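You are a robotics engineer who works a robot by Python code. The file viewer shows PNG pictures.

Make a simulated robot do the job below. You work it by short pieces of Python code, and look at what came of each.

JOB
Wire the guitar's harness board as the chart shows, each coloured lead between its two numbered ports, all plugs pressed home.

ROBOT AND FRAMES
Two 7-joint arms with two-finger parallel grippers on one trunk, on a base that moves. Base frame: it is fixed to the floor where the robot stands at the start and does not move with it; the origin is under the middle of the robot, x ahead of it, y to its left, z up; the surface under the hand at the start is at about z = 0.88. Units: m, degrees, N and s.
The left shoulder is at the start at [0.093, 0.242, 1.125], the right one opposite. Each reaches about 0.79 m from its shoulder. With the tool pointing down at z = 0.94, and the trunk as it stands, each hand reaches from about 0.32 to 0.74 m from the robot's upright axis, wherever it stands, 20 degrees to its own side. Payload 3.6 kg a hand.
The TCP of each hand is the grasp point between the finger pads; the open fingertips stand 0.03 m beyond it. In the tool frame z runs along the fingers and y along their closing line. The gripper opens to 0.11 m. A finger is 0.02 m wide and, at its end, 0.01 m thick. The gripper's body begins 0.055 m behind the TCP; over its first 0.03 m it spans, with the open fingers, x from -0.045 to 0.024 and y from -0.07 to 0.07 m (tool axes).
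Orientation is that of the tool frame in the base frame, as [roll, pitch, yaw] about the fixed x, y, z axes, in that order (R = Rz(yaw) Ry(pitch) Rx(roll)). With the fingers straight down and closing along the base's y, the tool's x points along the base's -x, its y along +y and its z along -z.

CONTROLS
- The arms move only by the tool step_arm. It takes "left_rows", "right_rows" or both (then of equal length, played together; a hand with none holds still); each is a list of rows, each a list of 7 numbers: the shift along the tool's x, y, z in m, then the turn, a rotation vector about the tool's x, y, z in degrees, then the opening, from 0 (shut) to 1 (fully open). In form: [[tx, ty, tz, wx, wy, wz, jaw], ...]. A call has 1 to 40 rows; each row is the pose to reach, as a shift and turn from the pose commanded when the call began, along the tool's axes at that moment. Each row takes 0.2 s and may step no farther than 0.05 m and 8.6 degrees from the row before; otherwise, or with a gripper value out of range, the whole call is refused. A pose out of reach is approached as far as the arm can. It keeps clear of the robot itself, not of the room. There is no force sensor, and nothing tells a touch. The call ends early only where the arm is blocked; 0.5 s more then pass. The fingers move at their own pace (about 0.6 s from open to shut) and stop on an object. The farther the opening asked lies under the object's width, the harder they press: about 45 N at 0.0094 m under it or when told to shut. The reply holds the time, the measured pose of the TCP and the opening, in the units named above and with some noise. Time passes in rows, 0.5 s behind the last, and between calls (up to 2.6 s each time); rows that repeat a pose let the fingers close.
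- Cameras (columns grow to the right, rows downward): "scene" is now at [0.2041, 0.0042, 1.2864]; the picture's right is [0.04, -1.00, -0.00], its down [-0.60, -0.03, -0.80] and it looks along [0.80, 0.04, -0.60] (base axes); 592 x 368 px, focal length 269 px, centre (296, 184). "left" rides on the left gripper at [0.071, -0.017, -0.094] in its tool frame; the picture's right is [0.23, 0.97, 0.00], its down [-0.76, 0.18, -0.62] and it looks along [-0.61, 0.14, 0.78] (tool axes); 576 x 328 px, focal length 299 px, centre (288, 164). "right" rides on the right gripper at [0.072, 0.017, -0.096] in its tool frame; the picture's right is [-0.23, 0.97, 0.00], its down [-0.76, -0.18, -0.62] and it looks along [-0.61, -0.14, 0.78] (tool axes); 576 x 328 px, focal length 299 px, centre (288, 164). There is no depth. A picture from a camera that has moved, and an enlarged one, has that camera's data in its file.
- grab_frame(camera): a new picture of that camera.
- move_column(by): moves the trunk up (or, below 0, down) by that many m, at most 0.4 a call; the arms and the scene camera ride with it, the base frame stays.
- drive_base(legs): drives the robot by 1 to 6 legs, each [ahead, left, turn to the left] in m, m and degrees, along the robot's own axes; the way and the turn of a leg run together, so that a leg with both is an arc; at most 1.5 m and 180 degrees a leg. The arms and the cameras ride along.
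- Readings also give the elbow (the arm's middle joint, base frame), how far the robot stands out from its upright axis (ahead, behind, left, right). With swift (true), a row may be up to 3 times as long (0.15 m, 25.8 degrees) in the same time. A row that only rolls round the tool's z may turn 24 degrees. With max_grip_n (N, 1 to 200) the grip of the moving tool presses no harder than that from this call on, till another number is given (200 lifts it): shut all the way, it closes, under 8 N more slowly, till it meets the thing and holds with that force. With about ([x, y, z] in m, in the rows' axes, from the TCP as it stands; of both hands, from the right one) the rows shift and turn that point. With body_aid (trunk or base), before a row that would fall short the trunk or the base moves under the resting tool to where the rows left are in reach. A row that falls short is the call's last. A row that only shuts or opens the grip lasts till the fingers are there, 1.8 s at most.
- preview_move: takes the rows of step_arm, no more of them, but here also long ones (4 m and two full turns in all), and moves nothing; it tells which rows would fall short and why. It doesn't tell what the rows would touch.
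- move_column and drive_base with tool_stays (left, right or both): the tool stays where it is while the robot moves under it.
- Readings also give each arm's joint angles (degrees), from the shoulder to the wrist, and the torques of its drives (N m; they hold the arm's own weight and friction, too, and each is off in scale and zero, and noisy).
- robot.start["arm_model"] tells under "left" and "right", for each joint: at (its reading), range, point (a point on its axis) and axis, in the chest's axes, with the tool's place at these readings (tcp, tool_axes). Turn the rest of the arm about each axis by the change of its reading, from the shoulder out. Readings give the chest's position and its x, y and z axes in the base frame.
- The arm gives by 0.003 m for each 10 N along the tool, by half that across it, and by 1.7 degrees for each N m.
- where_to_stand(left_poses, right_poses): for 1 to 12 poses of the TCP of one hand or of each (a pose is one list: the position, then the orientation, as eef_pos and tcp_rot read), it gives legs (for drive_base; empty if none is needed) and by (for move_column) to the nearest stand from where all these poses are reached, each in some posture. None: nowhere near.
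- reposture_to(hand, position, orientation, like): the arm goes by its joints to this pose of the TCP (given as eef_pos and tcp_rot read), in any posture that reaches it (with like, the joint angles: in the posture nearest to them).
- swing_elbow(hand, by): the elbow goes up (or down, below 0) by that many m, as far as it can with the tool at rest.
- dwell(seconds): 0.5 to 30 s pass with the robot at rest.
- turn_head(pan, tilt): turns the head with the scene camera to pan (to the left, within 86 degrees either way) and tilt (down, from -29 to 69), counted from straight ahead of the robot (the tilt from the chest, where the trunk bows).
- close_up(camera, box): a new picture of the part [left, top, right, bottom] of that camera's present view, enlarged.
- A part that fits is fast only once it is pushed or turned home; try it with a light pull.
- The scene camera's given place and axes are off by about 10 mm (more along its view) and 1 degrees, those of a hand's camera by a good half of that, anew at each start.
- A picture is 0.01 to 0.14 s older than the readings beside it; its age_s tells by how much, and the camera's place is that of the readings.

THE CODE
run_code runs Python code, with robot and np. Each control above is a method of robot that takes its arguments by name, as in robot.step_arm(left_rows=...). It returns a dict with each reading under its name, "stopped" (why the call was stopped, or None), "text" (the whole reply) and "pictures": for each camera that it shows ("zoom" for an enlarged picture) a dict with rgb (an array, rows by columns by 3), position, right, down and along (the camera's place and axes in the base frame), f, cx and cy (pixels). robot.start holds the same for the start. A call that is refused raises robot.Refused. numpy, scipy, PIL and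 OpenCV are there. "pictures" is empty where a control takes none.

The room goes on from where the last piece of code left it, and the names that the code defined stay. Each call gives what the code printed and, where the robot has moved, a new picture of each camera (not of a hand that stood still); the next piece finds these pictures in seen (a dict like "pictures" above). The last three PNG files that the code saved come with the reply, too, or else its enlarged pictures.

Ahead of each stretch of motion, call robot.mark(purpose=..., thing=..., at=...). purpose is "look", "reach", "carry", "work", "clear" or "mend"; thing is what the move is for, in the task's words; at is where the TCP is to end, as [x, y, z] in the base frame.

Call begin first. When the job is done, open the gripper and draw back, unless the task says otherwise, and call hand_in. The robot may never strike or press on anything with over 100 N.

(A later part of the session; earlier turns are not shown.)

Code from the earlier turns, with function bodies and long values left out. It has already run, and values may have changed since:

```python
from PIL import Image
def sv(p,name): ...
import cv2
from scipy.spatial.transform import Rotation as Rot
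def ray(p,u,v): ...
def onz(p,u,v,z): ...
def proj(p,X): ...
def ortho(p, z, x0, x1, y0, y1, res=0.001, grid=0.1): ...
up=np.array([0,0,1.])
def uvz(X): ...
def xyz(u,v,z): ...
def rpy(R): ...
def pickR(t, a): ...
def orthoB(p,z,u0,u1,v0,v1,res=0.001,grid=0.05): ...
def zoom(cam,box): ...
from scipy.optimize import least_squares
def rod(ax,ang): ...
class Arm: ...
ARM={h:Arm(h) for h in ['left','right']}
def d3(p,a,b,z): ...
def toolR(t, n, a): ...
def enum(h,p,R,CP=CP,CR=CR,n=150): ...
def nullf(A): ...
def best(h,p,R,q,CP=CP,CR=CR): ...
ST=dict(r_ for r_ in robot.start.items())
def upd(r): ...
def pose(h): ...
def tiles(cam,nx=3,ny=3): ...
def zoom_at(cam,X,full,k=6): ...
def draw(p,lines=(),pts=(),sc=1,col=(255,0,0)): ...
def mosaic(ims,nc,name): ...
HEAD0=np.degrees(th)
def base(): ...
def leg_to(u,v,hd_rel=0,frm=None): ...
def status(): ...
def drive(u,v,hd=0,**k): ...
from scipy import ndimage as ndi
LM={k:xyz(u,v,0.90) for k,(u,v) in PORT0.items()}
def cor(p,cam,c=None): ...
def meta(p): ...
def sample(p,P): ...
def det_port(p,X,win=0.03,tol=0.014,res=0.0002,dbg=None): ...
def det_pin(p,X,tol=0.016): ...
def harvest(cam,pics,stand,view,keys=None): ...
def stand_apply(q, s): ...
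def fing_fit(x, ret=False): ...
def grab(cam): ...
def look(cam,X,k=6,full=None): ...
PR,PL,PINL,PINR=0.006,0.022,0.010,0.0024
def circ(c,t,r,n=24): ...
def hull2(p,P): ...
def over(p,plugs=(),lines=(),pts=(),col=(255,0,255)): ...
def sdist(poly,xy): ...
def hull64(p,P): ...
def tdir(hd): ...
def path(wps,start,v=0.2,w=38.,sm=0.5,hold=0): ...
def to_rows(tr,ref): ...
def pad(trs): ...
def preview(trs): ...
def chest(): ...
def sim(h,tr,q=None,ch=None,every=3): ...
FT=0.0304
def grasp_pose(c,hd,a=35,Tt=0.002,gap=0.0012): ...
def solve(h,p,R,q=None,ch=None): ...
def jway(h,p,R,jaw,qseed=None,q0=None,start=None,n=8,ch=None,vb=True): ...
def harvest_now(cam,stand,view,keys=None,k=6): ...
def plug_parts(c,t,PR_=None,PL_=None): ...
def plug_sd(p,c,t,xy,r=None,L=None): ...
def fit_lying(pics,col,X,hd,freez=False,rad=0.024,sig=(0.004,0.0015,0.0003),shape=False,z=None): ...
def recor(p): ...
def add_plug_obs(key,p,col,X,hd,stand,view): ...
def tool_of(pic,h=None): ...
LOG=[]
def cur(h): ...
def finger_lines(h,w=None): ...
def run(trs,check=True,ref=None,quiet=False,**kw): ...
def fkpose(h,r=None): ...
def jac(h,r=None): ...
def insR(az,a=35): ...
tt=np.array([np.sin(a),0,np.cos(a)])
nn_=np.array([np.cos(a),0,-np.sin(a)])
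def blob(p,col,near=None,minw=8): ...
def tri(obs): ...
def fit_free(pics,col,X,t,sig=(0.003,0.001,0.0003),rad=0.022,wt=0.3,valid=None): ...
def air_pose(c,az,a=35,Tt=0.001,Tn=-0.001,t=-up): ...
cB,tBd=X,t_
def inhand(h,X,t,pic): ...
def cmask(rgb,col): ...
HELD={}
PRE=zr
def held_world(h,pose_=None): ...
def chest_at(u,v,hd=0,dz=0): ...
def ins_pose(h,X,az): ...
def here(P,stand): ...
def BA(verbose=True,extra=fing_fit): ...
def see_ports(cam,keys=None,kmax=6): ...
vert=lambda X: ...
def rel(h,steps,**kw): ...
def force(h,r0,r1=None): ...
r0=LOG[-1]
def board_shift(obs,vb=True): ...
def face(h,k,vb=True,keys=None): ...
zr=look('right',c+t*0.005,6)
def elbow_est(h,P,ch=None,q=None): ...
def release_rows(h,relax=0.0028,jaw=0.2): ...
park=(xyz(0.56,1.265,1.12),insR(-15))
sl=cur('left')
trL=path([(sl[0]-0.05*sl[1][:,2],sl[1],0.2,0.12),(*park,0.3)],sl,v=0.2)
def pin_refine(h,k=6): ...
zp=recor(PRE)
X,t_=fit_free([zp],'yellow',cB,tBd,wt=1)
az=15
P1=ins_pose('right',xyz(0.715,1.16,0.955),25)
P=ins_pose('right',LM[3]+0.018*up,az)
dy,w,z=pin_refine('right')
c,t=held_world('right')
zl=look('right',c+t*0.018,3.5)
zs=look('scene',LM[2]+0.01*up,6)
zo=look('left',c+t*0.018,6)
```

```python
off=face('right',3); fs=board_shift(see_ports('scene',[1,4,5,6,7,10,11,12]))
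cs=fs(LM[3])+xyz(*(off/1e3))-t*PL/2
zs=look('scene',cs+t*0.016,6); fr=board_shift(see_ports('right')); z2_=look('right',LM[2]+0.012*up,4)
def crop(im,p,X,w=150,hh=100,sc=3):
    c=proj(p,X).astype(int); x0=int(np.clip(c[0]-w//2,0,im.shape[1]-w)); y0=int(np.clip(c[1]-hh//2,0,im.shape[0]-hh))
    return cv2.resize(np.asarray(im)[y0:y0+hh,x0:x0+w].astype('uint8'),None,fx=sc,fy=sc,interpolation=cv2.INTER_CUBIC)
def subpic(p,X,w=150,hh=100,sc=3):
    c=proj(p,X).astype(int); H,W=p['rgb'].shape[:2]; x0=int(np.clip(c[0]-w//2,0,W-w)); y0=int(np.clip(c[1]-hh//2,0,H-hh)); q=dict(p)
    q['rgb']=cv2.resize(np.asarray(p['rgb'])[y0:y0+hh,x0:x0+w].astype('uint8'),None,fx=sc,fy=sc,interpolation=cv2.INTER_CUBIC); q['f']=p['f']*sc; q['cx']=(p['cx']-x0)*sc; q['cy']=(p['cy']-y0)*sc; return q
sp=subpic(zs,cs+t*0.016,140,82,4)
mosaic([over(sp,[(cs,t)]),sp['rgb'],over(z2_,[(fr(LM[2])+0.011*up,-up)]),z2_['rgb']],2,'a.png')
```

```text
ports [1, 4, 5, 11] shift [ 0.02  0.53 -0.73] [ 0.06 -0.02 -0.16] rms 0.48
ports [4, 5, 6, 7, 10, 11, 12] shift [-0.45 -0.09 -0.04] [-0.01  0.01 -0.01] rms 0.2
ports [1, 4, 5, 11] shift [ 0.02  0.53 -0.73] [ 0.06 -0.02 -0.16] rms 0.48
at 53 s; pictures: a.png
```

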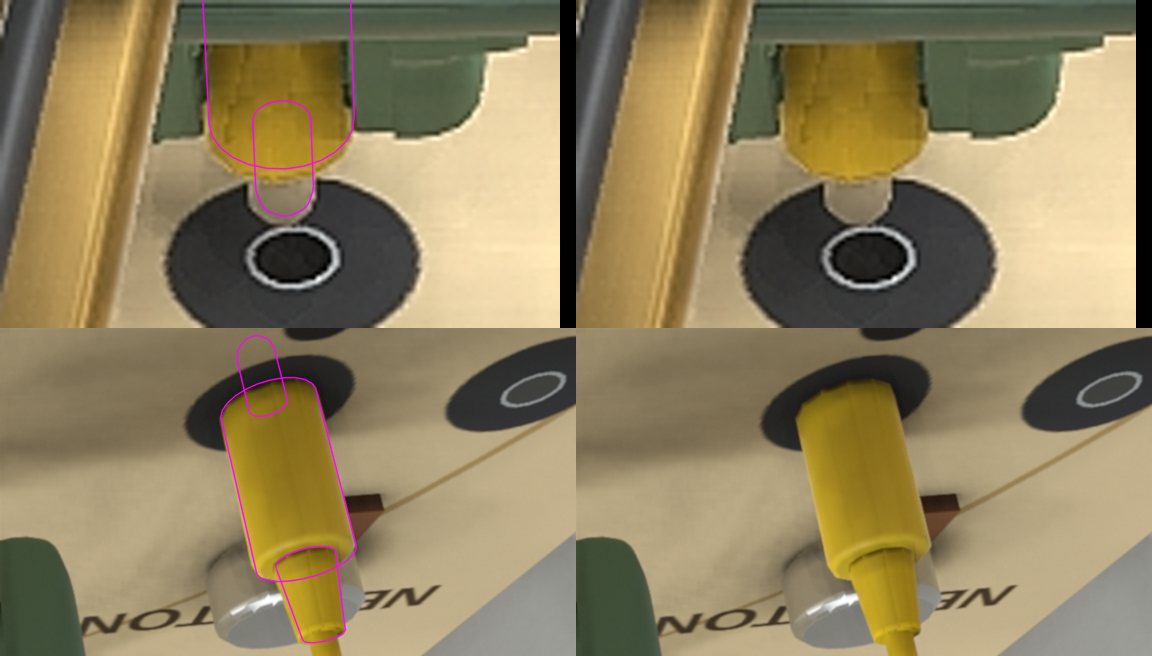

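```python
def on_board(p,f):
    """the same picture, its camera moved so that the board lies at LM"""
    o=p['position']; P=np.array([LM[k] for k in (1,6,16,18)]+[LM[5]+0.1*up]); Q=np.array([f(x) for x in P])
    Rm=Rot.align_vectors(P-P.mean(0),Q-Q.mean(0))[0].as_matrix(); q=dict(p); q['position']=P.mean(0)+Rm@(o-Q.mean(0))
    for k in('right','down','along'): q[k]=Rm@p[k]
    return q
print(proj(sp,fs(LM[3])),proj(z,fr(LM[3])))
X,e=tri([(on_board(sp,fs),(282,190.5)),(on_board(z,fr),(283,114))]); print((uvz(X-LM[3])*1e3).round(2),np.array(e)*1e3)
print('model',proj(sp,cs+t*0.0186),proj(z,c+t*0.0186))
```

```text
[293.2182 261.6326] [265.1628  17.5655]
[-2.52 -0.01 10.49] [0.0359 0.0359]
model [284.5673 187.7303] [281.3156 113.195 ]
at 53 s; pictures: none, as the robot has not moved
```

```python
def press(h,k,off,over_=5.5):
    """off: the plug's face from the port in mm"""
    robot.mark(purpose='work',thing='plug into port %d, press home'%k,at=list(cur(h)[0]-xyz(*(np.array(off)/1e3))))
    du,dv=-off[0]/1e3,-off[1]/1e3; H=off[2]-0.6; r0=LOG[-1]
    zs=[(0.7,H-15.5),(1,H-13),(1,H-10.5),(1,H-7.5),(1,H-4),(1,H-0.5),(1,H+over_/2),(1,H+over_)]
    rel(h,[((du*s,dv*s,-z/1e3),None) for s,z in zs]); fc=face(h,k,False)
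    print('pressed: face',fc.round(2),'force',force(h,r0),'w',ST[h+'_width']); return r0,fc
def seatpic(h,k,name='a.png'):
    c,t=held_world(h); zl=look(h,c+t*0.006,3.5); zs=look('scene',LM[k]+0.01*up,6)
    mosaic([over(zl,[(c,t)]),zs['rgb']],2,name)
def pull(h,k,r0,d=8.7):
    robot.mark(purpose='work',thing='plug in port %d, light pull'%k,at=list(cur(h)[0]))
    rel(h,[((0,0,z/1e3),None) for z in (d*0.4,d*0.75,d)]); fc=face(h,k,False)
    print('pulled: face',fc.round(2),'force',force(h,r0)); return fc
r0,fc=press('right',3,(-2.35,0.0,18.1)); seatpic('right',3)
```

```text
pressed: face [2.53 0.45 0.24] force [ -5.9   0.4 -10.2] w 0.0108
at 55 s; pictures: scene, right, a.png
```

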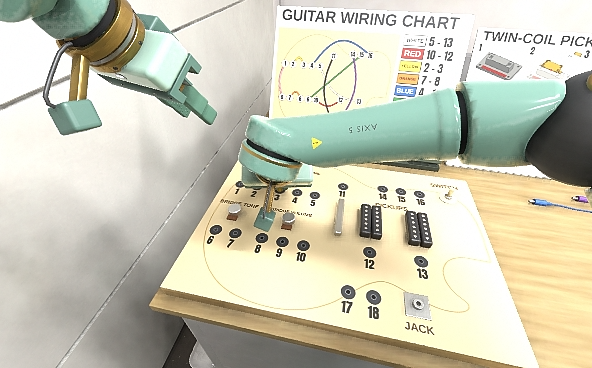

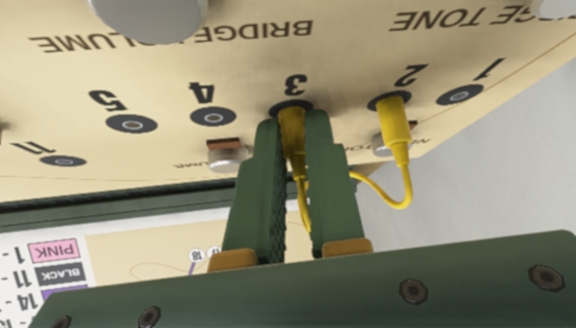

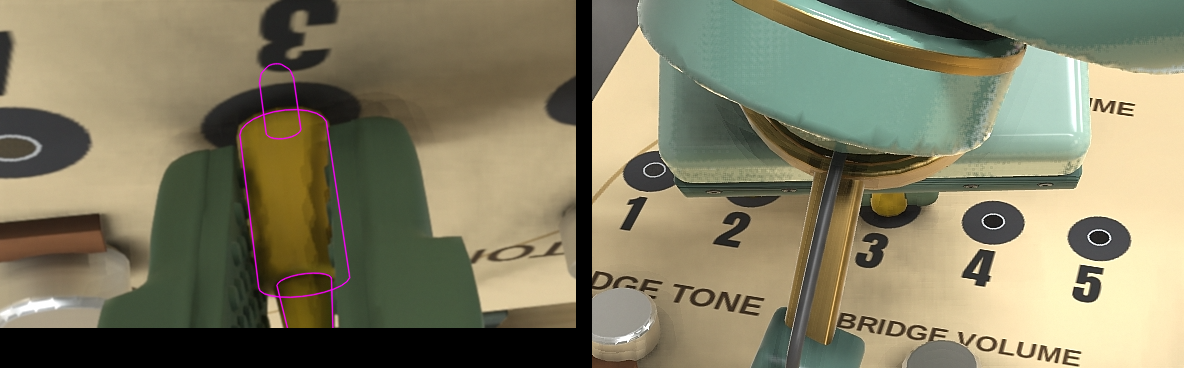

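```python
fc2=pull('right',3,r0); seatpic('right',3)
```

```text
pulled: face [ 2.57  0.48 -0.92] force [-4.3 -1.5  8.6]
at 56 s; pictures: scene, a.png
```

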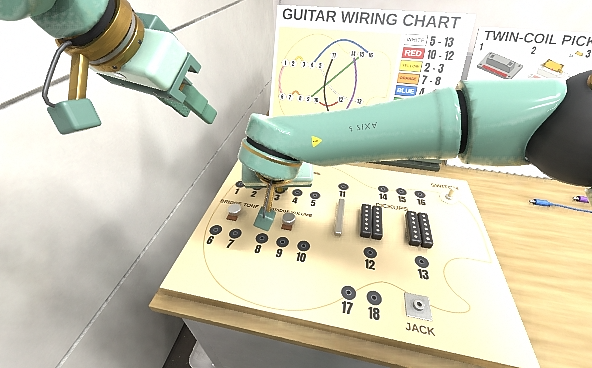

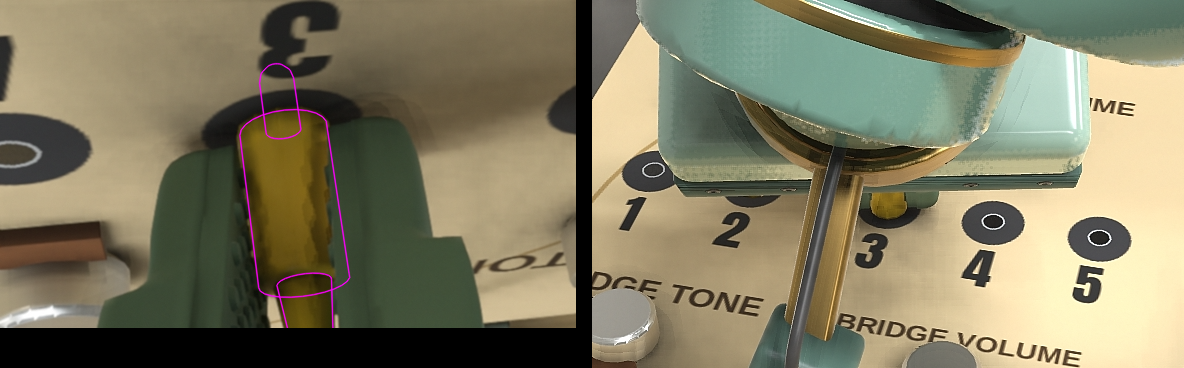

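```python
def let_go(h,k,park,jaw=0.25):
    robot.mark(purpose='clear',thing='plug in port %d'%k,at=list(park[0]))
    release_rows(h); s=cur(h)
    return run({h:path([(s[0]-0.05*s[1][:,2],s[1],0.2,0.12),(*park,jaw)],s,v=0.2)})
let_go('right',3,(xyz(0.56,0.98,1.08),insR(15)))
zb_=look('scene',xyz(0.66,1.18,0.91),3); sv(zb_,'a.png')
robot.mark(purpose='look',thing='room of the base beside the truck',at=list(cur('right')[0]))
upd(robot.turn_head(pan=-45,tilt=69)); status()
FB=grab('scene'); Image.fromarray(orthoB(FB,0.25,-0.4,0.7,0.1,1.6,0.0015,0.1)).save('b.png')
```

```text
right err mm [-1. -1. -0.] (reading [ 0.6 -0.4 -0.4] ) deg [-0.2  -0.43 -0.05] rows 10 w 0.0271
t 60.5 base uv [0.0615 1.0197] hd 9.8 out [0.564, 0.285, 0.519, 0.482] chest [0.137  1.0314 1.1292] pitch 11.8
  left [0.56   1.2632 1.1201] z [ 0.56 -0.15 -0.82] w 0.0333 q [124.4, 48.5, -88.3, 115.3, 113.2, -89.1, 71.7] elbow [0.29 1.52 1.21]
  right [0.5605 0.9797 1.0796] z [ 0.56  0.15 -0.82] w 0.0271 q [134.8, 38.9, -102.5, 127.3, -127.3, 92.0, -122.3] elbow [0.45 0.66 1.26]
at 60 s; pictures: scene, right, a.png, b.png
```

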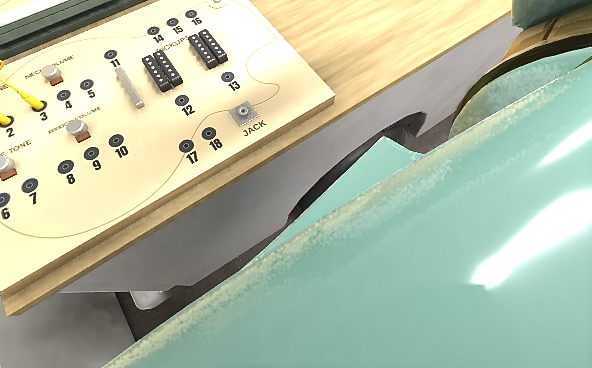

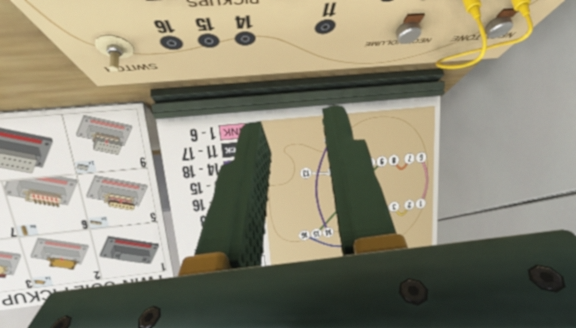

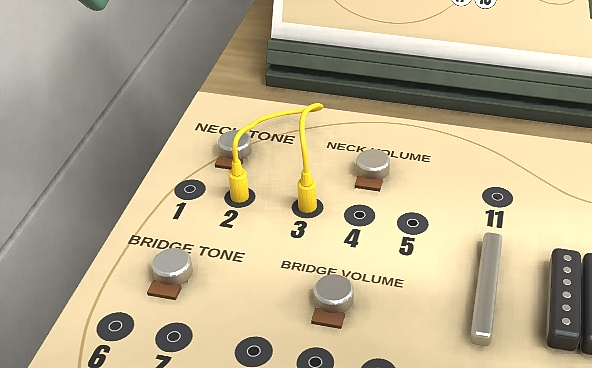

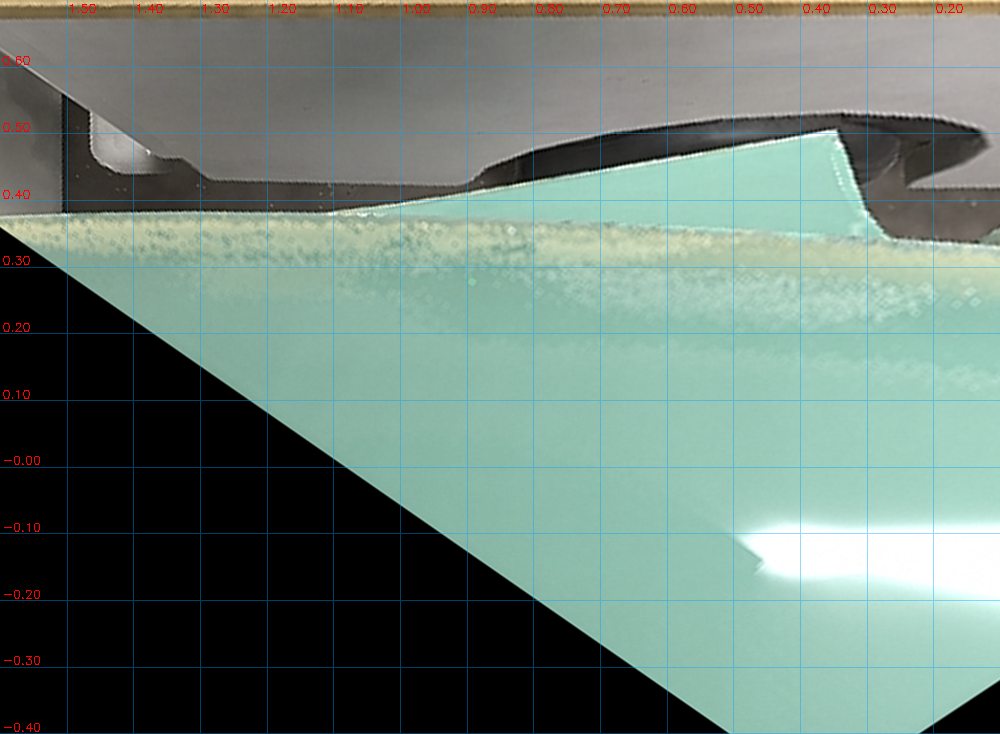

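```python
def wts(**k):
    r=robot.where_to_stand(**{h+'_poses':[list(map(float,p))+list(map(float,rpy(R))) for p,R in v] for h,v in k.items()})
    if r.get('legs') is None: return None
    b,hd=base()
    for a,l,T in r['legs']:
        Tr=np.radians(T); d=np.array([a,l])
        if abs(Tr)>1e-6: d=np.array([[np.sin(Tr),-(1-np.cos(Tr))],[1-np.cos(Tr),np.sin(Tr)]])/Tr@d
        c,s=np.cos(np.radians(hd)),np.sin(np.radians(hd)); b=b+[c*d[0]-s*d[1],s*d[0]+c*d[1],0]; hd+=T
    return np.r_[uvz(b)[:2],hd-HEAD0,r['by']].round(3)
for v in [0.22,0.34,0.5]:
    for u in [0.83,0.88,0.93,0.96,0.985,1.0,1.025]:
        print(u,v,wts(right=[grasp_pose(xyz(u,v,0.8835),90)]),wts(right=[grasp_pose(xyz(u,v,0.8835),70)]))
```

```text
0.83 0.22 [ 0.128  0.194 24.8   -0.1  ] [ 0.09   0.416  9.8   -0.2  ]
0.88 0.22 [ 0.141  0.12  39.8   -0.1  ] [ 0.103  0.342 24.8   -0.2  ]
0.93 0.22 [ 0.141  0.12  39.8   -0.1  ] [ 0.128  0.194 39.8   -0.1  ]
0.96 0.22 [ 0.141  0.12  39.8   -0.1  ] [ 0.141  0.12  39.8   -0.1  ]
0.985 0.22 None [ 0.141  0.12  39.8   -0.1  ]
1.0 0.22 None [ 0.141  0.12  39.8   -0.1  ]
1.025 0.22 None [ 0.141  0.12  39.8   -0.1  ]
0.83 0.34 [ 0.103  0.342 24.8   -0.2  ] [ 0.09   0.416  9.8   -0.2  ]
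0.88 0.34 [ 0.115  0.268 39.8   -0.2  ] [ 0.09   0.416 24.8   -0.2  ]
0.93 0.34 [ 0.115  0.268 39.8   -0.2  ] [ 0.103  0.342 39.8   -0.2  ]
0.96 0.34 [ 0.115  0.268 39.8   -0.2  ] [ 0.115  0.268 39.8   -0.2  ]
0.985 0.34 None [ 0.115  0.268 39.8   -0.2  ]
1.0 0.34 None [ 0.115  0.268 39.8   -0.2  ]
1.025 0.34 None [ 0.115  0.268 39.8   -0.2  ]
0.83 0.5 [ 0.09   0.416 24.8   -0.2  ] [ 0.113  0.724 24.8   -0.1  ]
0.88 0.5 [ 0.103  0.342 39.8   -0.2  ] [ 0.077  0.49  24.8   -0.2  ]
0.93 0.5 [ 0.103  0.342 39.8   -0.2  ] [ 0.103  0.342 39.8   -0.2  ]
0.96 0.5 [ 0.103  0.342 39.8   -0.2  ] [ 0.103  0.342 39.8   -0.2  ]
0.985 0.5 None [ 0.103  0.342 39.8   -0.2  ]
1.0 0.5 None [ 0.103  0.342 39.8   -0.2  ]
1.025 0.5 None None
at 60 s; pictures: scene
```

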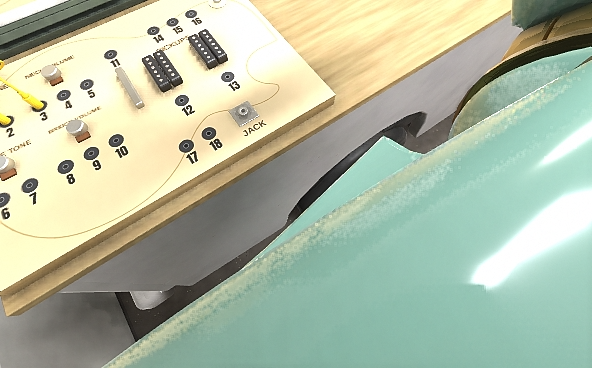

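```python
def genR(az,tilt):
    """fingers tilted from straight down toward az (camera behind); tilt<0: away from it (camera on top)"""
    return insR(az,35)@Rot.from_euler('y',0).as_matrix() if tilt==35 else toolR(-up,-tdir(az),tilt)
def at_plug(X,R,h=None):
    c=HELD[h][0] if h else np.array([0,0,FT])-0.002*tt-0.003*nn_
    return X-R@c,R
SP=(0.09,0.20,35); ch=chest_at(*SP)
g,R=grasp_pose(xyz(0.83,0.25,0.8835),90,gap=0.0015)
print(np.degrees(Rot.from_matrix(R.T@genR(-90,-55)).magnitude()))
qs=np.array(ST['right_joint angles'])
for seed in [qs,np.array([90,40,-90,60,-130,100,-20.])]:
    print(elbow_est('right',(g+0.08*up,R),ch,seed))
qp=solve('right',g,R,np.array([90,40,-90,60,-130,100,-20.]),ch)[0]; print(qp)
wps=[(g+0.04*up,R,0),(*at_plug(xyz(0.80,0.15,1.10),genR(-60,-15)),0),(*at_plug(xyz(0.78,0.12,1.26),genR(-5,15)),0),(*at_plug(xyz(0.58,0.44,1.27),genR(55,35)),0)]
tr=path(wps,(g,R,0),v=0.15); sim('right',tr,qp,ch,every=2)
print(elbow_est('left',air_pose(xyz(0.6,0.46,0.96),10),ch))
```

```text
1.0228847161115334e-14
(array([ 90.,  67., -79.,  70., -65.,  69., -85.]), 68, np.float64(0.0), array([ 0.59, -0.08,  1.1 ]))
(array([ 79.,  65., -62.,  70., -75.,  74., -83.]), 68, np.float64(0.0), array([ 0.58, -0.08,  1.08]))
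[ 69.3518  61.7914 -60.1635  66.088  -70.7335  67.9147 -90.807 ]
0 [ 70.  62. -60.  67. -71.  68. -90.] m 65.0 e 0.0 elbow [ 0.58 -0.07  1.05]
2 [ 77.  64. -62.  69. -78.  76. -88.] m 67.0 e 0.0 elbow [ 0.58 -0.08  1.07]
4 [ 92.  64. -68.  68. -92.  95. -93.] m 66.0 e 0.0 elbow [ 0.59 -0.07  1.11]
6 [ 109.   61.  -80.   64. -105.  115. -106.] m 49.0 e 0.0 elbow [ 0.6  -0.06  1.15]
8 [ 128.   56. -100.   59. -113.  130. -123.] m 34.0 e 0.0 elbow [ 0.59 -0.04  1.21]
10 [ 139.   52. -112.   58. -117.  136. -140.] m 28.0 e 0.0 elbow [ 0.58 -0.03  1.25]
12 [ 148.   50. -119.   59. -119.  138. -155.] m 17.0 e 0.0 elbow [ 0.57 -0.03  1.27]
14 [ 156.   47. -125.   61. -120.  138. -168.] m 4.0 e 0.0 elbow [ 0.55 -0.03  1.3 ]
15 [ 161.   45. -131.   62. -116.  135. -172.] m 0.0 e 0.0061 elbow [ 0.54 -0.03  1.32]
16 [ 166.   42. -138.   63. -109.  129. -172.] m 0.0 e 0.019 elbow [ 0.52 -0.03  1.34]
17 [ 169.   41. -140.   66. -105.  125. -172.] m 0.0 e 0.0232 elbow [ 0.51 -0.03  1.35]
18 [ 170.   41. -138.   70. -104.  123. -172.] m 0.0 e 0.0188 elbow [ 0.51 -0.04  1.35]
19 [ 169.   42. -132.   75. -105.  122. -172.] m 0.0 e 0.0108 elbow [ 0.51 -0.04  1.34]
20 [ 167.   43. -125.   79. -106.  121. -172.] m 0.0 e 0.0048 elbow [ 0.52 -0.04  1.34]
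22 [ 161.   43. -112.   84. -109.  120. -170.] m 2.0 e 0.0 elbow [ 0.53 -0.02  1.33]
24 [ 156.   40. -103.   88. -108.  116. -168.] m 4.0 e 0.0 elbow [ 0.54 -0.    1.33]
26 [ 152.   36.  -97.   89. -107.  110. -167.] m 5.0 e 0.0 elbow [0.54 0.03 1.33]
28 [ 149.   31.  -93.   89. -105.  104. -167.] m 5.0 e 0.0 elbow [0.54 0.06 1.33]
30 [ 149.   28.  -92.   89. -104.  102. -168.] m 4.0 e 0.0 elbow [0.54 0.07 1.34]
(array([100.,   9., -86.,  96.,  86., -93.,  92.]), 32, np.float64(0.0), array([0.28, 0.65, 1.12]))
at 60 s; pictures: none, as the robot has not moved
```

```python
for zz in [1.27,1.37]:
  print('z',zz)
  for tilt in [20,35,50,65]:
    row=[]
    for az in [-10,10,30,50,70]:
        q,e,m=solve('right',*at_plug(xyz(0.60,0.42,zz),genR(az,tilt)),np.array([140,40,-100,80,-110,110,-140.]),ch); row.append('%s m%d%s'%(q[4:].round(0),m,'' if e<1e-3 else 'X'))
    print(tilt,' | '.join(row))
```

```text
z 1.27
20 [-114.  139. -146.] m16 | [-112.  131. -155.] m16 | [-104.  122. -168.] m4 | [ -93.  113. -172.] m0X | [ -91.  113. -172.] m0X
35 [-125.  136. -137.] m15 | [-125.  128. -143.] m18 | [-119.  117. -153.] m19 | [-106.  103. -166.] m5 | [ -92.   94. -172.] m0X
50 [-133.  135. -129.] m13 | [-135.  124. -132.] m17 | [-132.  112. -140.] m22 | [-120.   96. -152.] m20 | [-100.   80. -172.] m0
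65 [-141.  133. -121.] m10 | [-143.  121. -120.] m13 | [-143.  106. -125.] m19 | [-135.   88. -137.] m24 | [-111.   64. -156.] m16
z 1.37
20 [-101.  163. -172.] m0X | [ -95.  152. -172.] m0X | [ -92.  140. -172.] m0X | [ -91.  136. -172.] m0X | [ -91.  138. -172.] m0X
35 [-114.  146. -172.] m0X | [-116.  132. -166.] m5 | [-108.  120. -172.] m0X | [ -94.  109. -172.] m0X | [ -91.  110. -172.] m0X
50 [-132.  139. -153.] m7 | [-133.  129. -152.] m9 | [-127.  117. -157.] m13 | [-112.  101. -167.] m5 | [ -93.   90. -172.] m0X
65 [-141.  136. -141.] m5 | [-143.  124. -139.] m9 | [-139.  111. -143.] m15 | [-126.   94. -152.] m19 | [-102.   74. -170.] m2
at 60 s; pictures: none, as the robot has not moved
```

```python
robot.mark(purpose='reach',thing='pink lead',at=list(g))
drive(*SP); upd(robot.turn_head(pan=-30,tilt=36)); status()
F3=grab('scene'); Image.fromarray(orthoB(F3,0.8835,0.6,1.1,-0.3,0.7,0.001,0.1)).save('a.png')
```

```text
t 67.0 base uv [0.0895 0.2035] hd 35.2 out [0.564, 0.309, 0.519, 0.482] chest [0.1515 0.2468 1.1294] pitch 11.8
  left [0.4347 0.6386 1.1195] z [ 0.57  0.11 -0.82] w 0.0333 q [124.4, 48.5, -88.3, 115.3, 113.2, -89.1, 71.7] elbow [0.08 0.76 1.22]
  right [0.5573 0.3804 1.0808] z [ 0.44  0.37 -0.82] w 0.0271 q [134.8, 38.9, -102.5, 127.3, -127.3, 92.0, -122.3] elbow [0.59 0.05 1.26]
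at 67 s; pictures: scene, right, left, a.png
```

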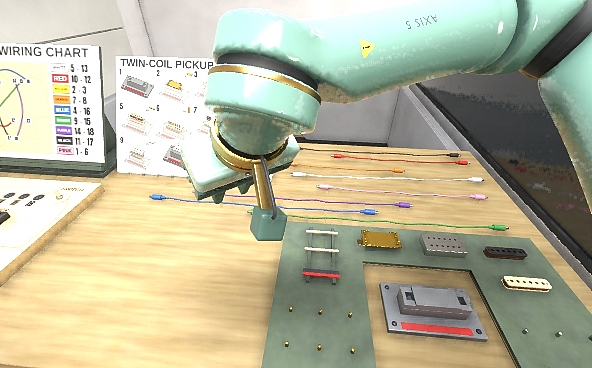

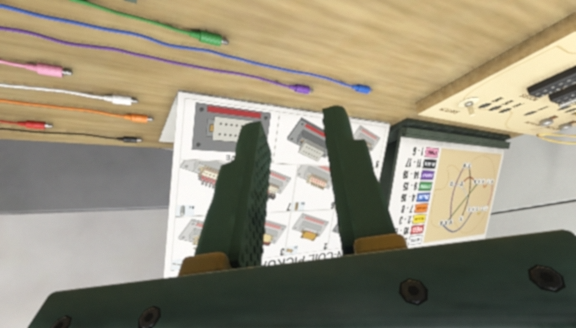

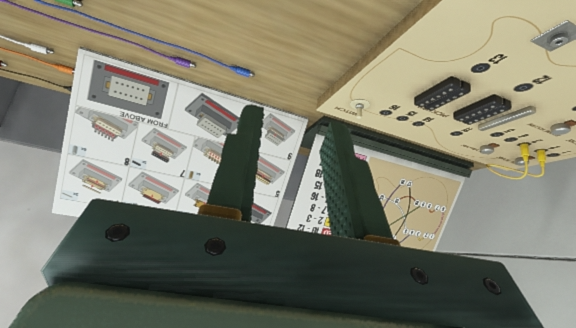

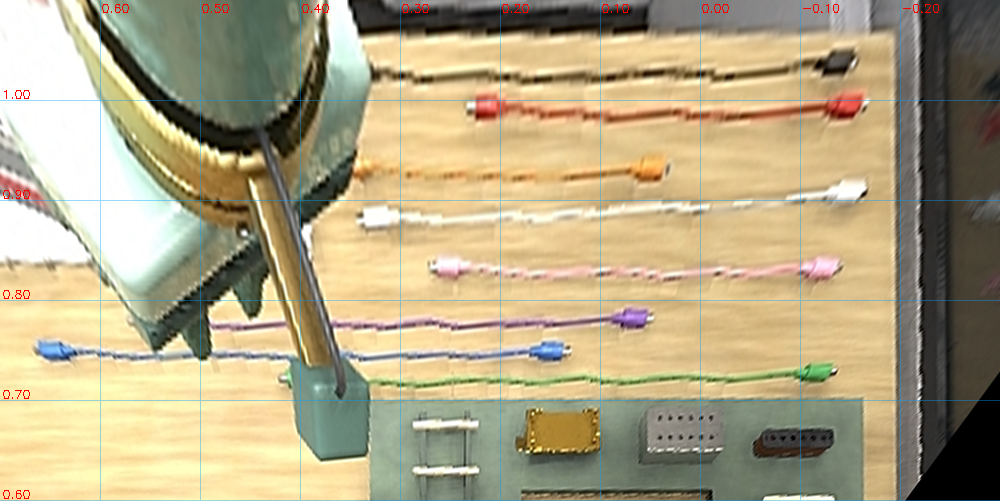

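```python
LEAD={'pink':[(0.833,0.252),(0.832,-0.122)],'white':[(0.883,0.323),(0.909,-0.149)],'orange':[(0.935,0.348),(0.931,0.05)],'red':[(0.993,0.215),(0.994,-0.145)],'black':[(1.03,0.335),(1.038,-0.138)],
      'purple':[(0.78,0.553),(0.782,0.068)],'blue':[(0.75,0.647),(0.75,0.152)],'green':[(0.72,0.403),(0.728,-0.116)]}
LEN={k:np.hypot(*np.subtract(*v)) for k,v in LEAD.items()}
X=xyz(*LEAD['pink'][0],0.8835); ps=[look('scene',X),look('right',X)]
c,h_=fit_lying(ps,'pink',X,88,True); print(uvz(c),h_)
c1,h1=fit_lying(ps[:1],'pink',X,88); print(uvz(c1),h1)
mosaic([over(p,[(c,tdir(h_))]) for p in ps],2,'a.png')
cA=c.copy(); cA[2]=0.8835; hA=h_
g,R=grasp_pose(cA,hA,gap=0.0015)
trR=path(jway('right',g+0.07*up,R,0.25),cur('right'),v=0.22)
print(np.array([np.r_[uvz(t[0]),uvz(t[1][:,2]),uvz(t[1][:,0])] for t in trR]).round(2)[::2]); print(preview({'right':trR}))
```

```text
[0.8344 0.2514 0.8813] 89.22993946367633
[0.8312 0.2511 0.8835] 89.48613755717479
right goal q [ 89.  66. -80.  69. -63.  68. -87.] margin 67 err 0.0
[[ 0.56  0.38  1.08  0.43  0.37 -0.82 -0.64 -0.51 -0.57]
 [ 0.57  0.38  1.07  0.34  0.36 -0.87 -0.78 -0.41 -0.48]
 [ 0.59  0.38  1.06  0.22  0.37 -0.9  -0.91 -0.25 -0.32]
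 [ 0.62  0.38  1.05  0.1   0.39 -0.91 -0.99 -0.08 -0.14]
 [ 0.64  0.37  1.04 -0.    0.44 -0.9  -0.99  0.09  0.05]
 [ 0.67  0.36  1.03 -0.08  0.5  -0.86 -0.94  0.26  0.24]
 [ 0.7   0.35  1.02 -0.13  0.57 -0.81 -0.82  0.4   0.42]
 [ 0.73  0.33  1.01 -0.15  0.64 -0.75 -0.64  0.51  0.57]
 [ 0.77  0.3   1.   -0.13  0.72 -0.69 -0.43  0.58  0.69]
 [ 0.8   0.27  0.99 -0.07  0.78 -0.62 -0.2   0.6   0.77]
 [ 0.83  0.23  0.98 -0.    0.81 -0.58 -0.02  0.58  0.81]]
every row is in reach
at 67 s; pictures: scene, a.png
```

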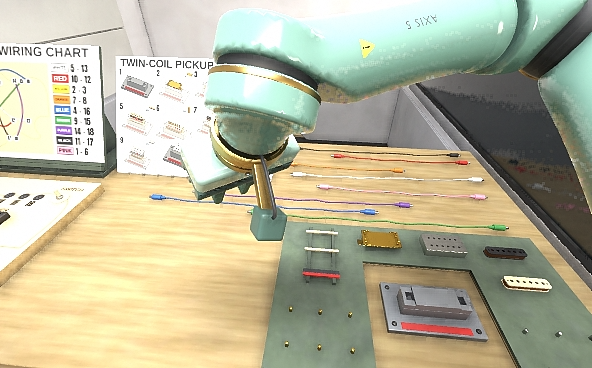

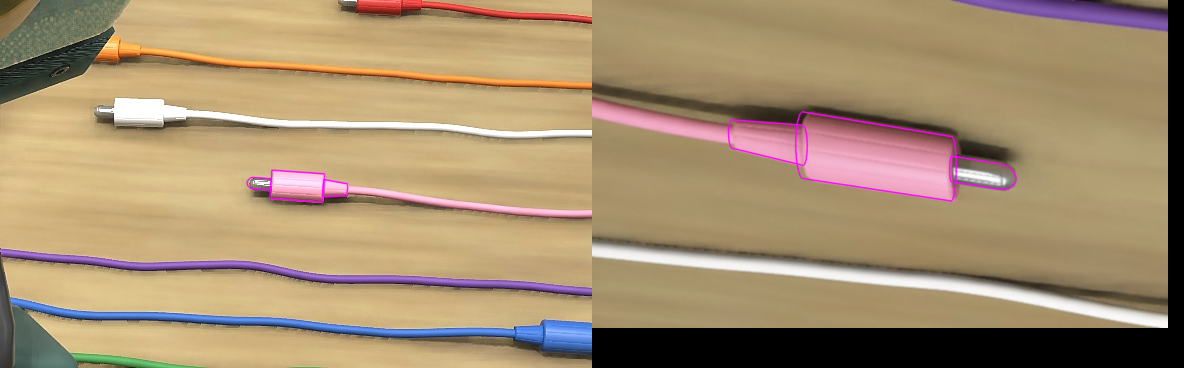

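```python
cA=xyz(0.833,0.2513,0.8835); g,R=grasp_pose(cA,hA,gap=0.0015)
wp=jway('right',g+0.05*up,R,0.25)
robot.mark(purpose='reach',thing='pink lead, left plug',at=list(g))
run({'right':path(wp,cur('right'),v=0.22,w=41)}); status()
z=look('right',cA,3.5); c,h_=fit_lying([z],'pink',cA,hA); print(uvz(c),h_)
c2,h2=fit_lying([z,ps[1]],'pink',c,h_,True,sig=(0.0003,)); print('with earlier view',uvz(c2),h2)
Image.fromarray(over(z,[(c,tdir(h_))],finger_lines('right'))).save('a.png')
```

```text
right goal q [ 87.  66. -80.  69. -61.  66. -88.] margin 67 err 0.0
right err mm [-0.3 -1.5  0.3] (reading [ 0.1 -1.3  1.4] ) deg [-0.24  0.24  0.01] rows 21 w 0.0271
t 71.6 base uv [0.0895 0.2035] hd 35.2 out [0.655, 0.309, 0.519, 0.593] chest [0.1516 0.2467 1.1294] pitch 11.8
  left [0.4348 0.6384 1.1195] z [ 0.57  0.11 -0.82] w 0.0333 q [124.4, 48.6, -88.3, 115.3, 113.2, -89.1, 71.6] elbow [0.08 0.76 1.22]
  right [0.8328 0.2271 0.9556] z [ 0.01  0.82 -0.57] w 0.0271 q [84.4, 66.6, -75.8, 69.6, -63.6, 66.5, -87.5] elbow [ 0.58 -0.08  1.09]
[0.8323 0.2506 0.8835] 89.85225920877079
with earlier view [0.8322 0.2514 0.8826] 89.79886080280362
at 72 s; pictures: scene, right, a.png
```

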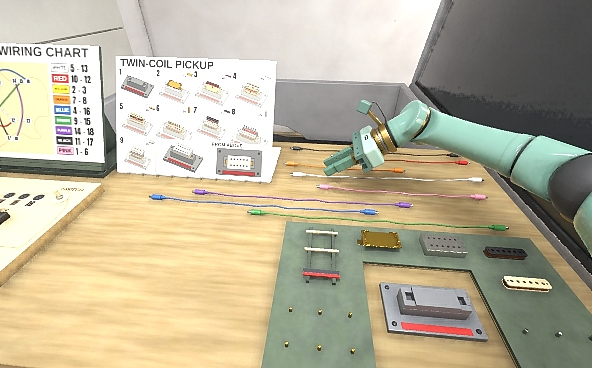

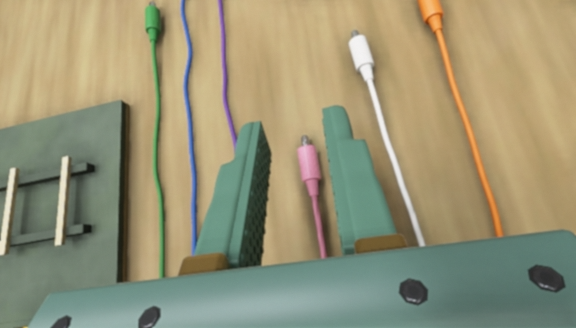

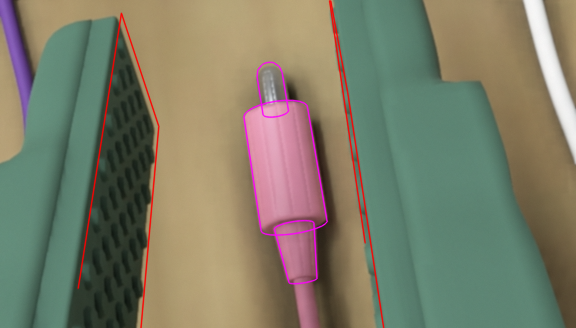

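```python
SZ=[0.0,0.0]
def fit_free(pics,col,X,t,sig=(0.003,0.001,0.0003),rad=0.022,wt=0.3):
    t=t/np.linalg.norm(t); a=np.cross(t,[0.3,0.5,0.81]); a/=np.linalg.norm(a); b=np.cross(t,a); x=np.r_[X,0,0]
    def tv(y): v=t+y[3]*30*a+y[4]*30*b; return v/np.linalg.norm(v)
    for sg in sig:
        D=[]
        for p in pics:
            c=x[:3]; s=p['f']/((c-p['position'])@p['along']); m=cv2.GaussianBlur(cmask(p['rgb'],col),(0,0),max(0.7,sg*s*0.8)); cc=proj(p,c)
            st=max(1,int(s*(0.001 if sg>0.001 else 0.0004))); yy,xx=np.mgrid[0:m.shape[0]:st,0:m.shape[1]:st]; k=np.hypot(xx-cc[0],yy-cc[1])<(rad+2*sg)*s
            D.append((p,np.stack([xx[k],yy[k]],1)+0.5,m[yy[k],xx[k]],max(0.7,sg*s*0.8)*0.58))
        x0=x.copy()
        def res(y):
            r=[1/(1+np.exp(np.clip(plug_sd(p,y[:3],tv(y),xy,PR+SZ[0],PL+SZ[1])/w,-30,30)))-m for p,xy,m,w in D]
            return np.concatenate(r+[wt*y[3:]*30/0.05,(y[:3]-x0[:3])/(0.002 if sg>0.001 else 0.05)])
        x=least_squares(res,x,x_scale=0.001,max_nfev=30).x
    return x[:3],tv(x)
X,t_=fit_free([recor(PRE)],'yellow',cB,tBd,wt=1); print('yellow check (true n about 3.5):'); inhand('right',X,t_,recor(PRE))
Y0={'right':-0.000125,'left':0.0001}
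def refine_held(h):
    """the pin's ray, cut with the plane midway between the pads"""
    dy,w,z=pin_refine(h); p,R=tool_of(z); o=R.T@(z['position']-p); c,t=HELD[h]; P=c+t*0.0155
    vd=(P-o)/np.linalg.norm(P-o); side=np.cross(t,vd); side/=np.linalg.norm(side); side*=np.sign(side[1]); P2=P+side*dy; d=(P2-o)/np.linalg.norm(P2-o)
    s=(Y0[h]-P2[1])/d[1]; print(h,'pin sideways %.2f mm, width %.2f; mid-plane asks %.1f mm farther'%(dy*1e3,w,s*1e3)); return P2-P,d,s,z
cA=(c+c2)/2; cA[2]=0.8833; hA=h_
g,R=grasp_pose(cA,hA,gap=0.0015)
run({'right':path([(g,R,0.22)],cur('right'),v=0.09)})
PRE=look('right',cA,3.2); X,t_=fit_free([PRE],'pink',cA,tdir(hA),wt=3); print(uvz(X),uvz(t_)); hc=inhand('right',X,t_,PRE)
c,h_=fit_lying([PRE],'pink',cA,hA,z=0.883); inhand('right',c,tdir(h_),PRE)
Image.fromarray(over(PRE,[(X,t_)],finger_lines('right'))).save('a.png')
```

```text
yellow check (true n about 3.5):
right plug centre from fingertip t,n,y mm [-2.3  2.4  0.1] a 36.0 side 1.7
right err mm [0.7 2.2 2.1] (reading [-0.1  1.   0.6] ) deg [-0.33 -0.28 -0.03] rows 6 w 0.0248
[0.8326 0.2523 0.885 ] [ 0.0005  1.     -0.0058]
right plug centre from fingertip t,n,y mm [-2.8 -3.6 -0.5] a 35.0 side -0.4
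right plug centre from fingertip t,n,y mm [-2.  -5.6 -0.7] a 35.3 side -0.3
at 73 s; pictures: scene, right, a.png
```

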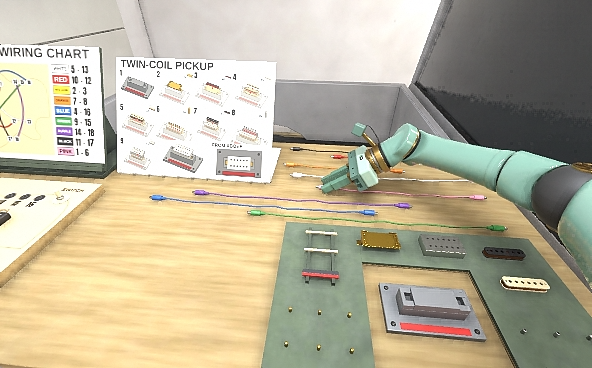

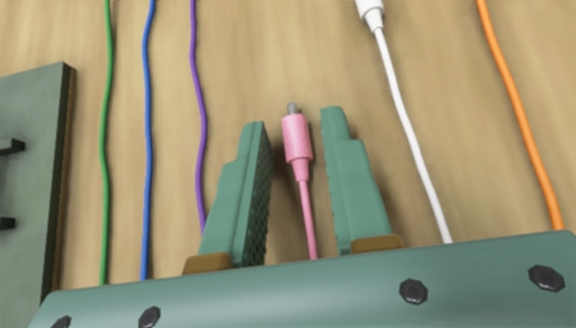

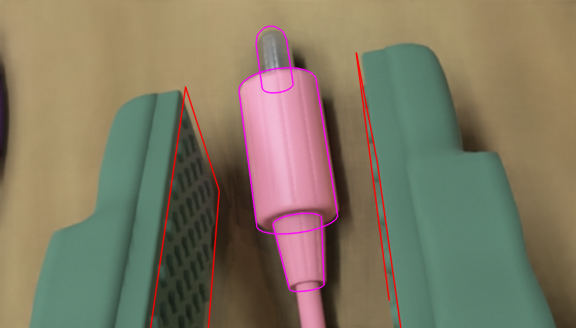

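```python
def shut(h,hc,check=True):
    s=cur(h); run({h:[(s[0],s[1],0.0)]},check=False,quiet=True); HELD[h]=(hc[0]*[1,0,1]+[0,Y0[h],0],tt.copy())
    sh,d,s_,z=refine_held(h); print('w',ST[h+'_width']); c,t=held_world(h,tool_of(z)); z=look(h,c+t*0.003,3.5); return over(z,[(c,t)])
im=shut('right',hc); Image.fromarray(im).save('a.png')
s=cur('right')
wps=[(s[0]+0.05*up,s[1],0),(*at_plug(xyz(0.82,0.16,1.08),genR(-60,-15),'right'),0),(*at_plug(xyz(0.80,0.10,1.25),genR(-5,35),'right'),0),(*at_plug(xyz(0.59,0.43,1.28),genR(45,60),'right'),0)]
tr=path(wps,s,v=0.2,w=40,sm=1.1); sim('right',tr,every=4); print(len(tr),preview({'right':tr}))
```

```text
right pin sideways 0.65 mm, width 4.50; mid-plane asks 6.4 mm farther
w 0.0103
0 [ 79.  64. -76.  65. -61.  64. -93.] m 63.0 e 0.0 elbow [ 0.59 -0.07  1.07]
4 [ 90.  64. -76.  66. -78.  81. -91.] m 64.0 e 0.0 elbow [ 0.59 -0.07  1.1 ]
8 [ 117.   57.  -91.   57. -107.  119. -116.] m 45.0 e 0.0 elbow [ 0.6  -0.03  1.18]
12 [ 139.   53. -110.   62. -122.  131. -140.] m 31.0 e 0.0 elbow [ 0.58 -0.03  1.24]
16 [ 154.   57. -116.   78. -134.  130. -157.] m 15.0 e 0.0 elbow [ 0.55 -0.07  1.27]
20 [ 159.   60. -109.   96. -137.  125. -162.] m 10.0 e 0.0 elbow [ 0.54 -0.09  1.27]
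24 [ 149.   53.  -92.  110. -134.  115. -151.] m 21.0 e 0.0 elbow [ 0.56 -0.05  1.28]
28 [ 144.   41.  -86.  114. -133.  102. -141.] m 26.0 e 0.0 elbow [0.56 0.02 1.3 ]
31 [ 144.   37.  -86.  113. -133.   97. -139.] m 26.0 e 0.0 elbow [0.56 0.04 1.31]
32 every row is in reach
at 74 s; pictures: scene, right, a.png
```

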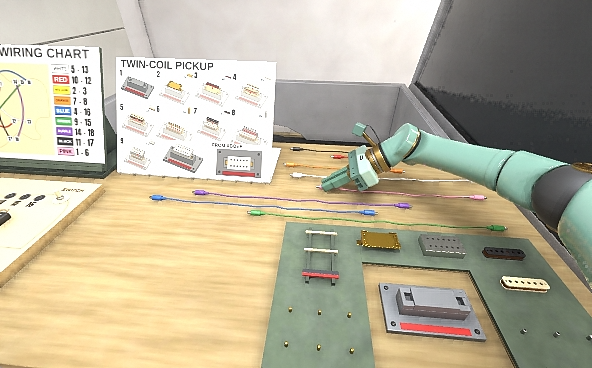

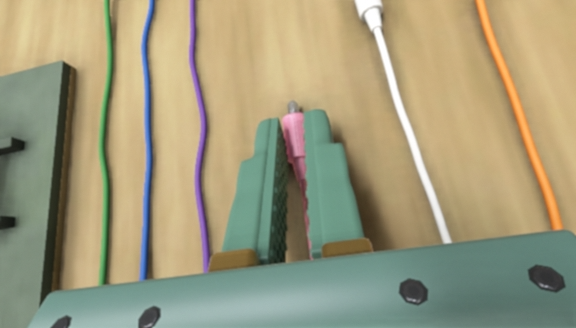

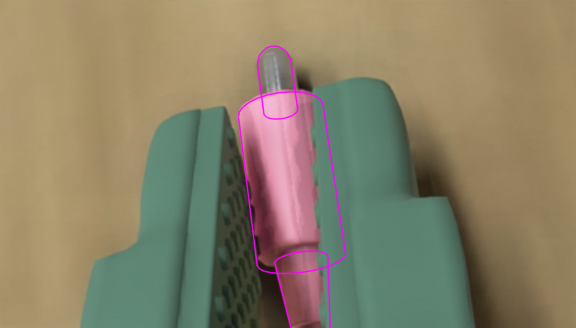

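```python
robot.mark(purpose='carry',thing='pink lead',at=list(tr[-1][0]))
run({'right':tr}); status()
```

```text
right err mm [-1.5 -3.7 -1.7] (reading [-1.4 -3.   1.4] ) deg [-0.46  0.14 -0.13] rows 32 w 0.0103
t 80.6 base uv [0.0895 0.2035] hd 35.2 out [0.564, 0.309, 0.519, 0.471] chest [0.1511 0.2468 1.1313] pitch 11.6
  left [0.4346 0.6387 1.1195] z [ 0.57  0.11 -0.82] w 0.0333 q [123.9, 48.6, -88.5, 115.4, 112.7, -88.8, 71.6] elbow [0.07 0.75 1.22]
  right [0.5685 0.407  1.2925] z [ 0.61  0.62 -0.5 ] w 0.0103 q [147.2, 38.1, -89.7, 114.3, -129.4, 93.6, -136.8] elbow [0.56 0.03 1.32]
at 81 s; pictures: scene, right
```

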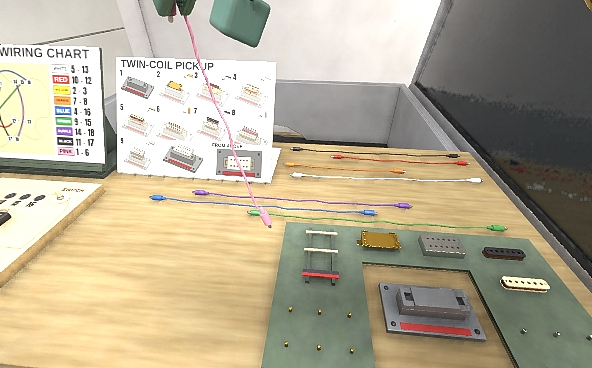

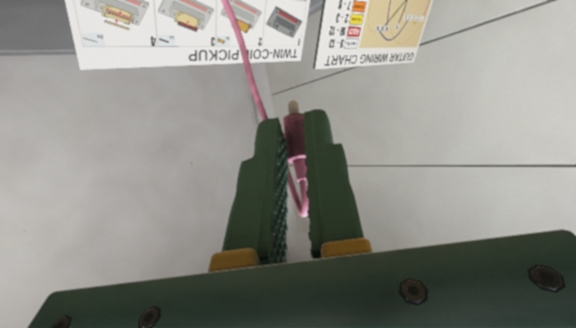

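```python
def hang_guess(h,col,drop=0.07):
    c,t=held_world(h); hz=-t-(-t@up)*up; R=cur(h)[1]; f=R[:,2]*[1,1,0]; f/=np.linalg.norm(f)
    return c+0.035*f-(LEN[col]-drop)*up
def settle(col,X,n=60,k=2.5):
    full=grab('scene'); tk=[]
    for i in range(n):
        z=look('scene',X,k,full); b=blob(z,col,minw=int(0.008*z['f']/((X-z['position'])@z['along'])))
        tk.append(b if b is not None else [np.nan]*2)
        if i>4 and np.ptp(np.array(tk[-5:]),axis=0).max()<0.6: break
    print(len(tk),np.array(tk).round(0).T); return z,tk[-1]
X=hang_guess('right','pink'); print(uvz(X)); z,b=settle('pink',X)
mosaic([over(z,[(X,-up)]),grab('left')['rgb']],2,'a.png')
```

```text
[0.6131 0.4511 0.9741]
60 [[342. 367. 367. 365. 367. 331. 367. 329. 329. 366. 329. 368. 367. 329. 367. 329. 329. 368. 367. 367. 329. 367. 329. 329. 367. 367. 367. 329. 329. 366. 329.
  329. 329. 366. 366. 329. 367. 367. 368. 329. 329. 329. 367. 367. 329. 367. 329. 329. 329. 329. 367. 368. 329. 329. 367. 329. 367. 329. 329. 367.]
 [186.  86.  86.  85.  86. 184.  86. 184. 184.  86. 184.  86.  86. 184.  86. 184. 184.  86.  86.  86. 184.  86. 184. 184.  86.  86.  86. 184. 184.  86. 184.
  184. 184.  86.  85. 184.  86.  86.  86. 184. 184. 184.  86.  86. 184.  86. 184. 184. 184. 184.  86.  86. 184. 184.  86. 184.  86. 184. 184.  86.]]
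at 85 s; pictures: a.png
```

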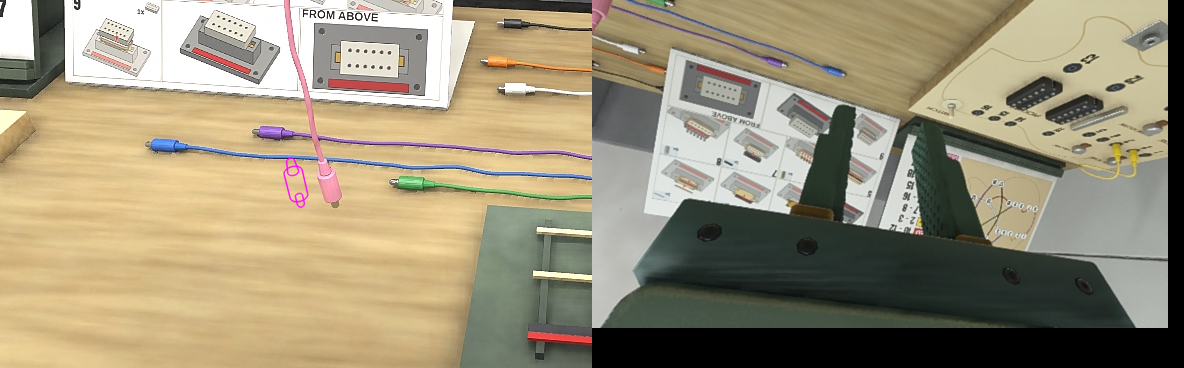

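```python
def blob(p,col,near,minw=8):
    m=ndi.binary_opening(cmask(p['rgb'],col)>0,structure=np.ones((minw,minw))); lab,n=ndi.label(m)
    if n==0: return None
    cs=np.array(ndi.center_of_mass(m,lab,range(1,n+1)))[:,::-1]+0.5; return cs[np.argmin(np.linalg.norm(cs-near,axis=1))]
def settle(col,X,n=60,k=2.5):
    full=grab('scene'); tk=[]
    for i in range(n):
        z=look('scene',X,k,full); b=blob(z,col,proj(z,X),minw=int(0.0075*z['f']/((X-z['position'])@z['along'])))
        tk.append(b if b is not None else [np.nan]*2)
        if i>4 and np.ptp(np.array(tk[-5:]),axis=0).max()<0.7: break
    print(len(tk),np.array(tk).round(0).T); return z,tk[-1]
def find_hanging(col,X):
    z,b=settle(col,X); X=onz(z,*b,X[2]); zb=look('scene',X,6); c,t=fit_free([zb],col,X,-up,wt=2); print('hanging at',uvz(c),uvz(t)); return c,t,zb
cB,tBd,zb=find_hanging('pink',X)
azB=5
g,R=air_pose(cB,azB,Tt=0.002); hv=g-0.05*tdir(azB); print(elbow_est('left',(g,R)))
trL=path([(hv,R,0.38)],cur('left'),v=0.2)
robot.mark(purpose='reach',thing='pink lead, free plug',at=list(g))
run({'left':trL})
zr=look('left',cB,3); X,t_=fit_free([zr],'pink',cB,tBd,wt=1); print(uvz(X),uvz(t_))
mosaic([over(zb,[(cB,tBd)]),over(zr,[(X,t_)]),np.dstack([cmask(zr['rgb'],'pink')*255]*3).astype('uint8')],2,'a.png')
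```

```text
6 [[329. 329. 329. 329. 329. 329.]
 [183. 183. 183. 183. 183. 183.]]
hanging at [0.6041 0.423  0.9841] [ 0.0162 -0.0739 -0.9971]
(array([104.,   4., -87.,  93.,  89., -90.,  89.]), 27, np.float64(0.0), array([0.29, 0.63, 1.14]))
left err mm [ 0.4 -1.7  1.5] (reading [ 0.3 -1.   1.7] ) deg [ 0.1  -0.11 -0.25] rows 10 w 0.0425
[0.5999 0.4236 0.9868] [ 0.0106 -0.0666 -0.9977]
at 87 s; pictures: scene, left, a.png
```

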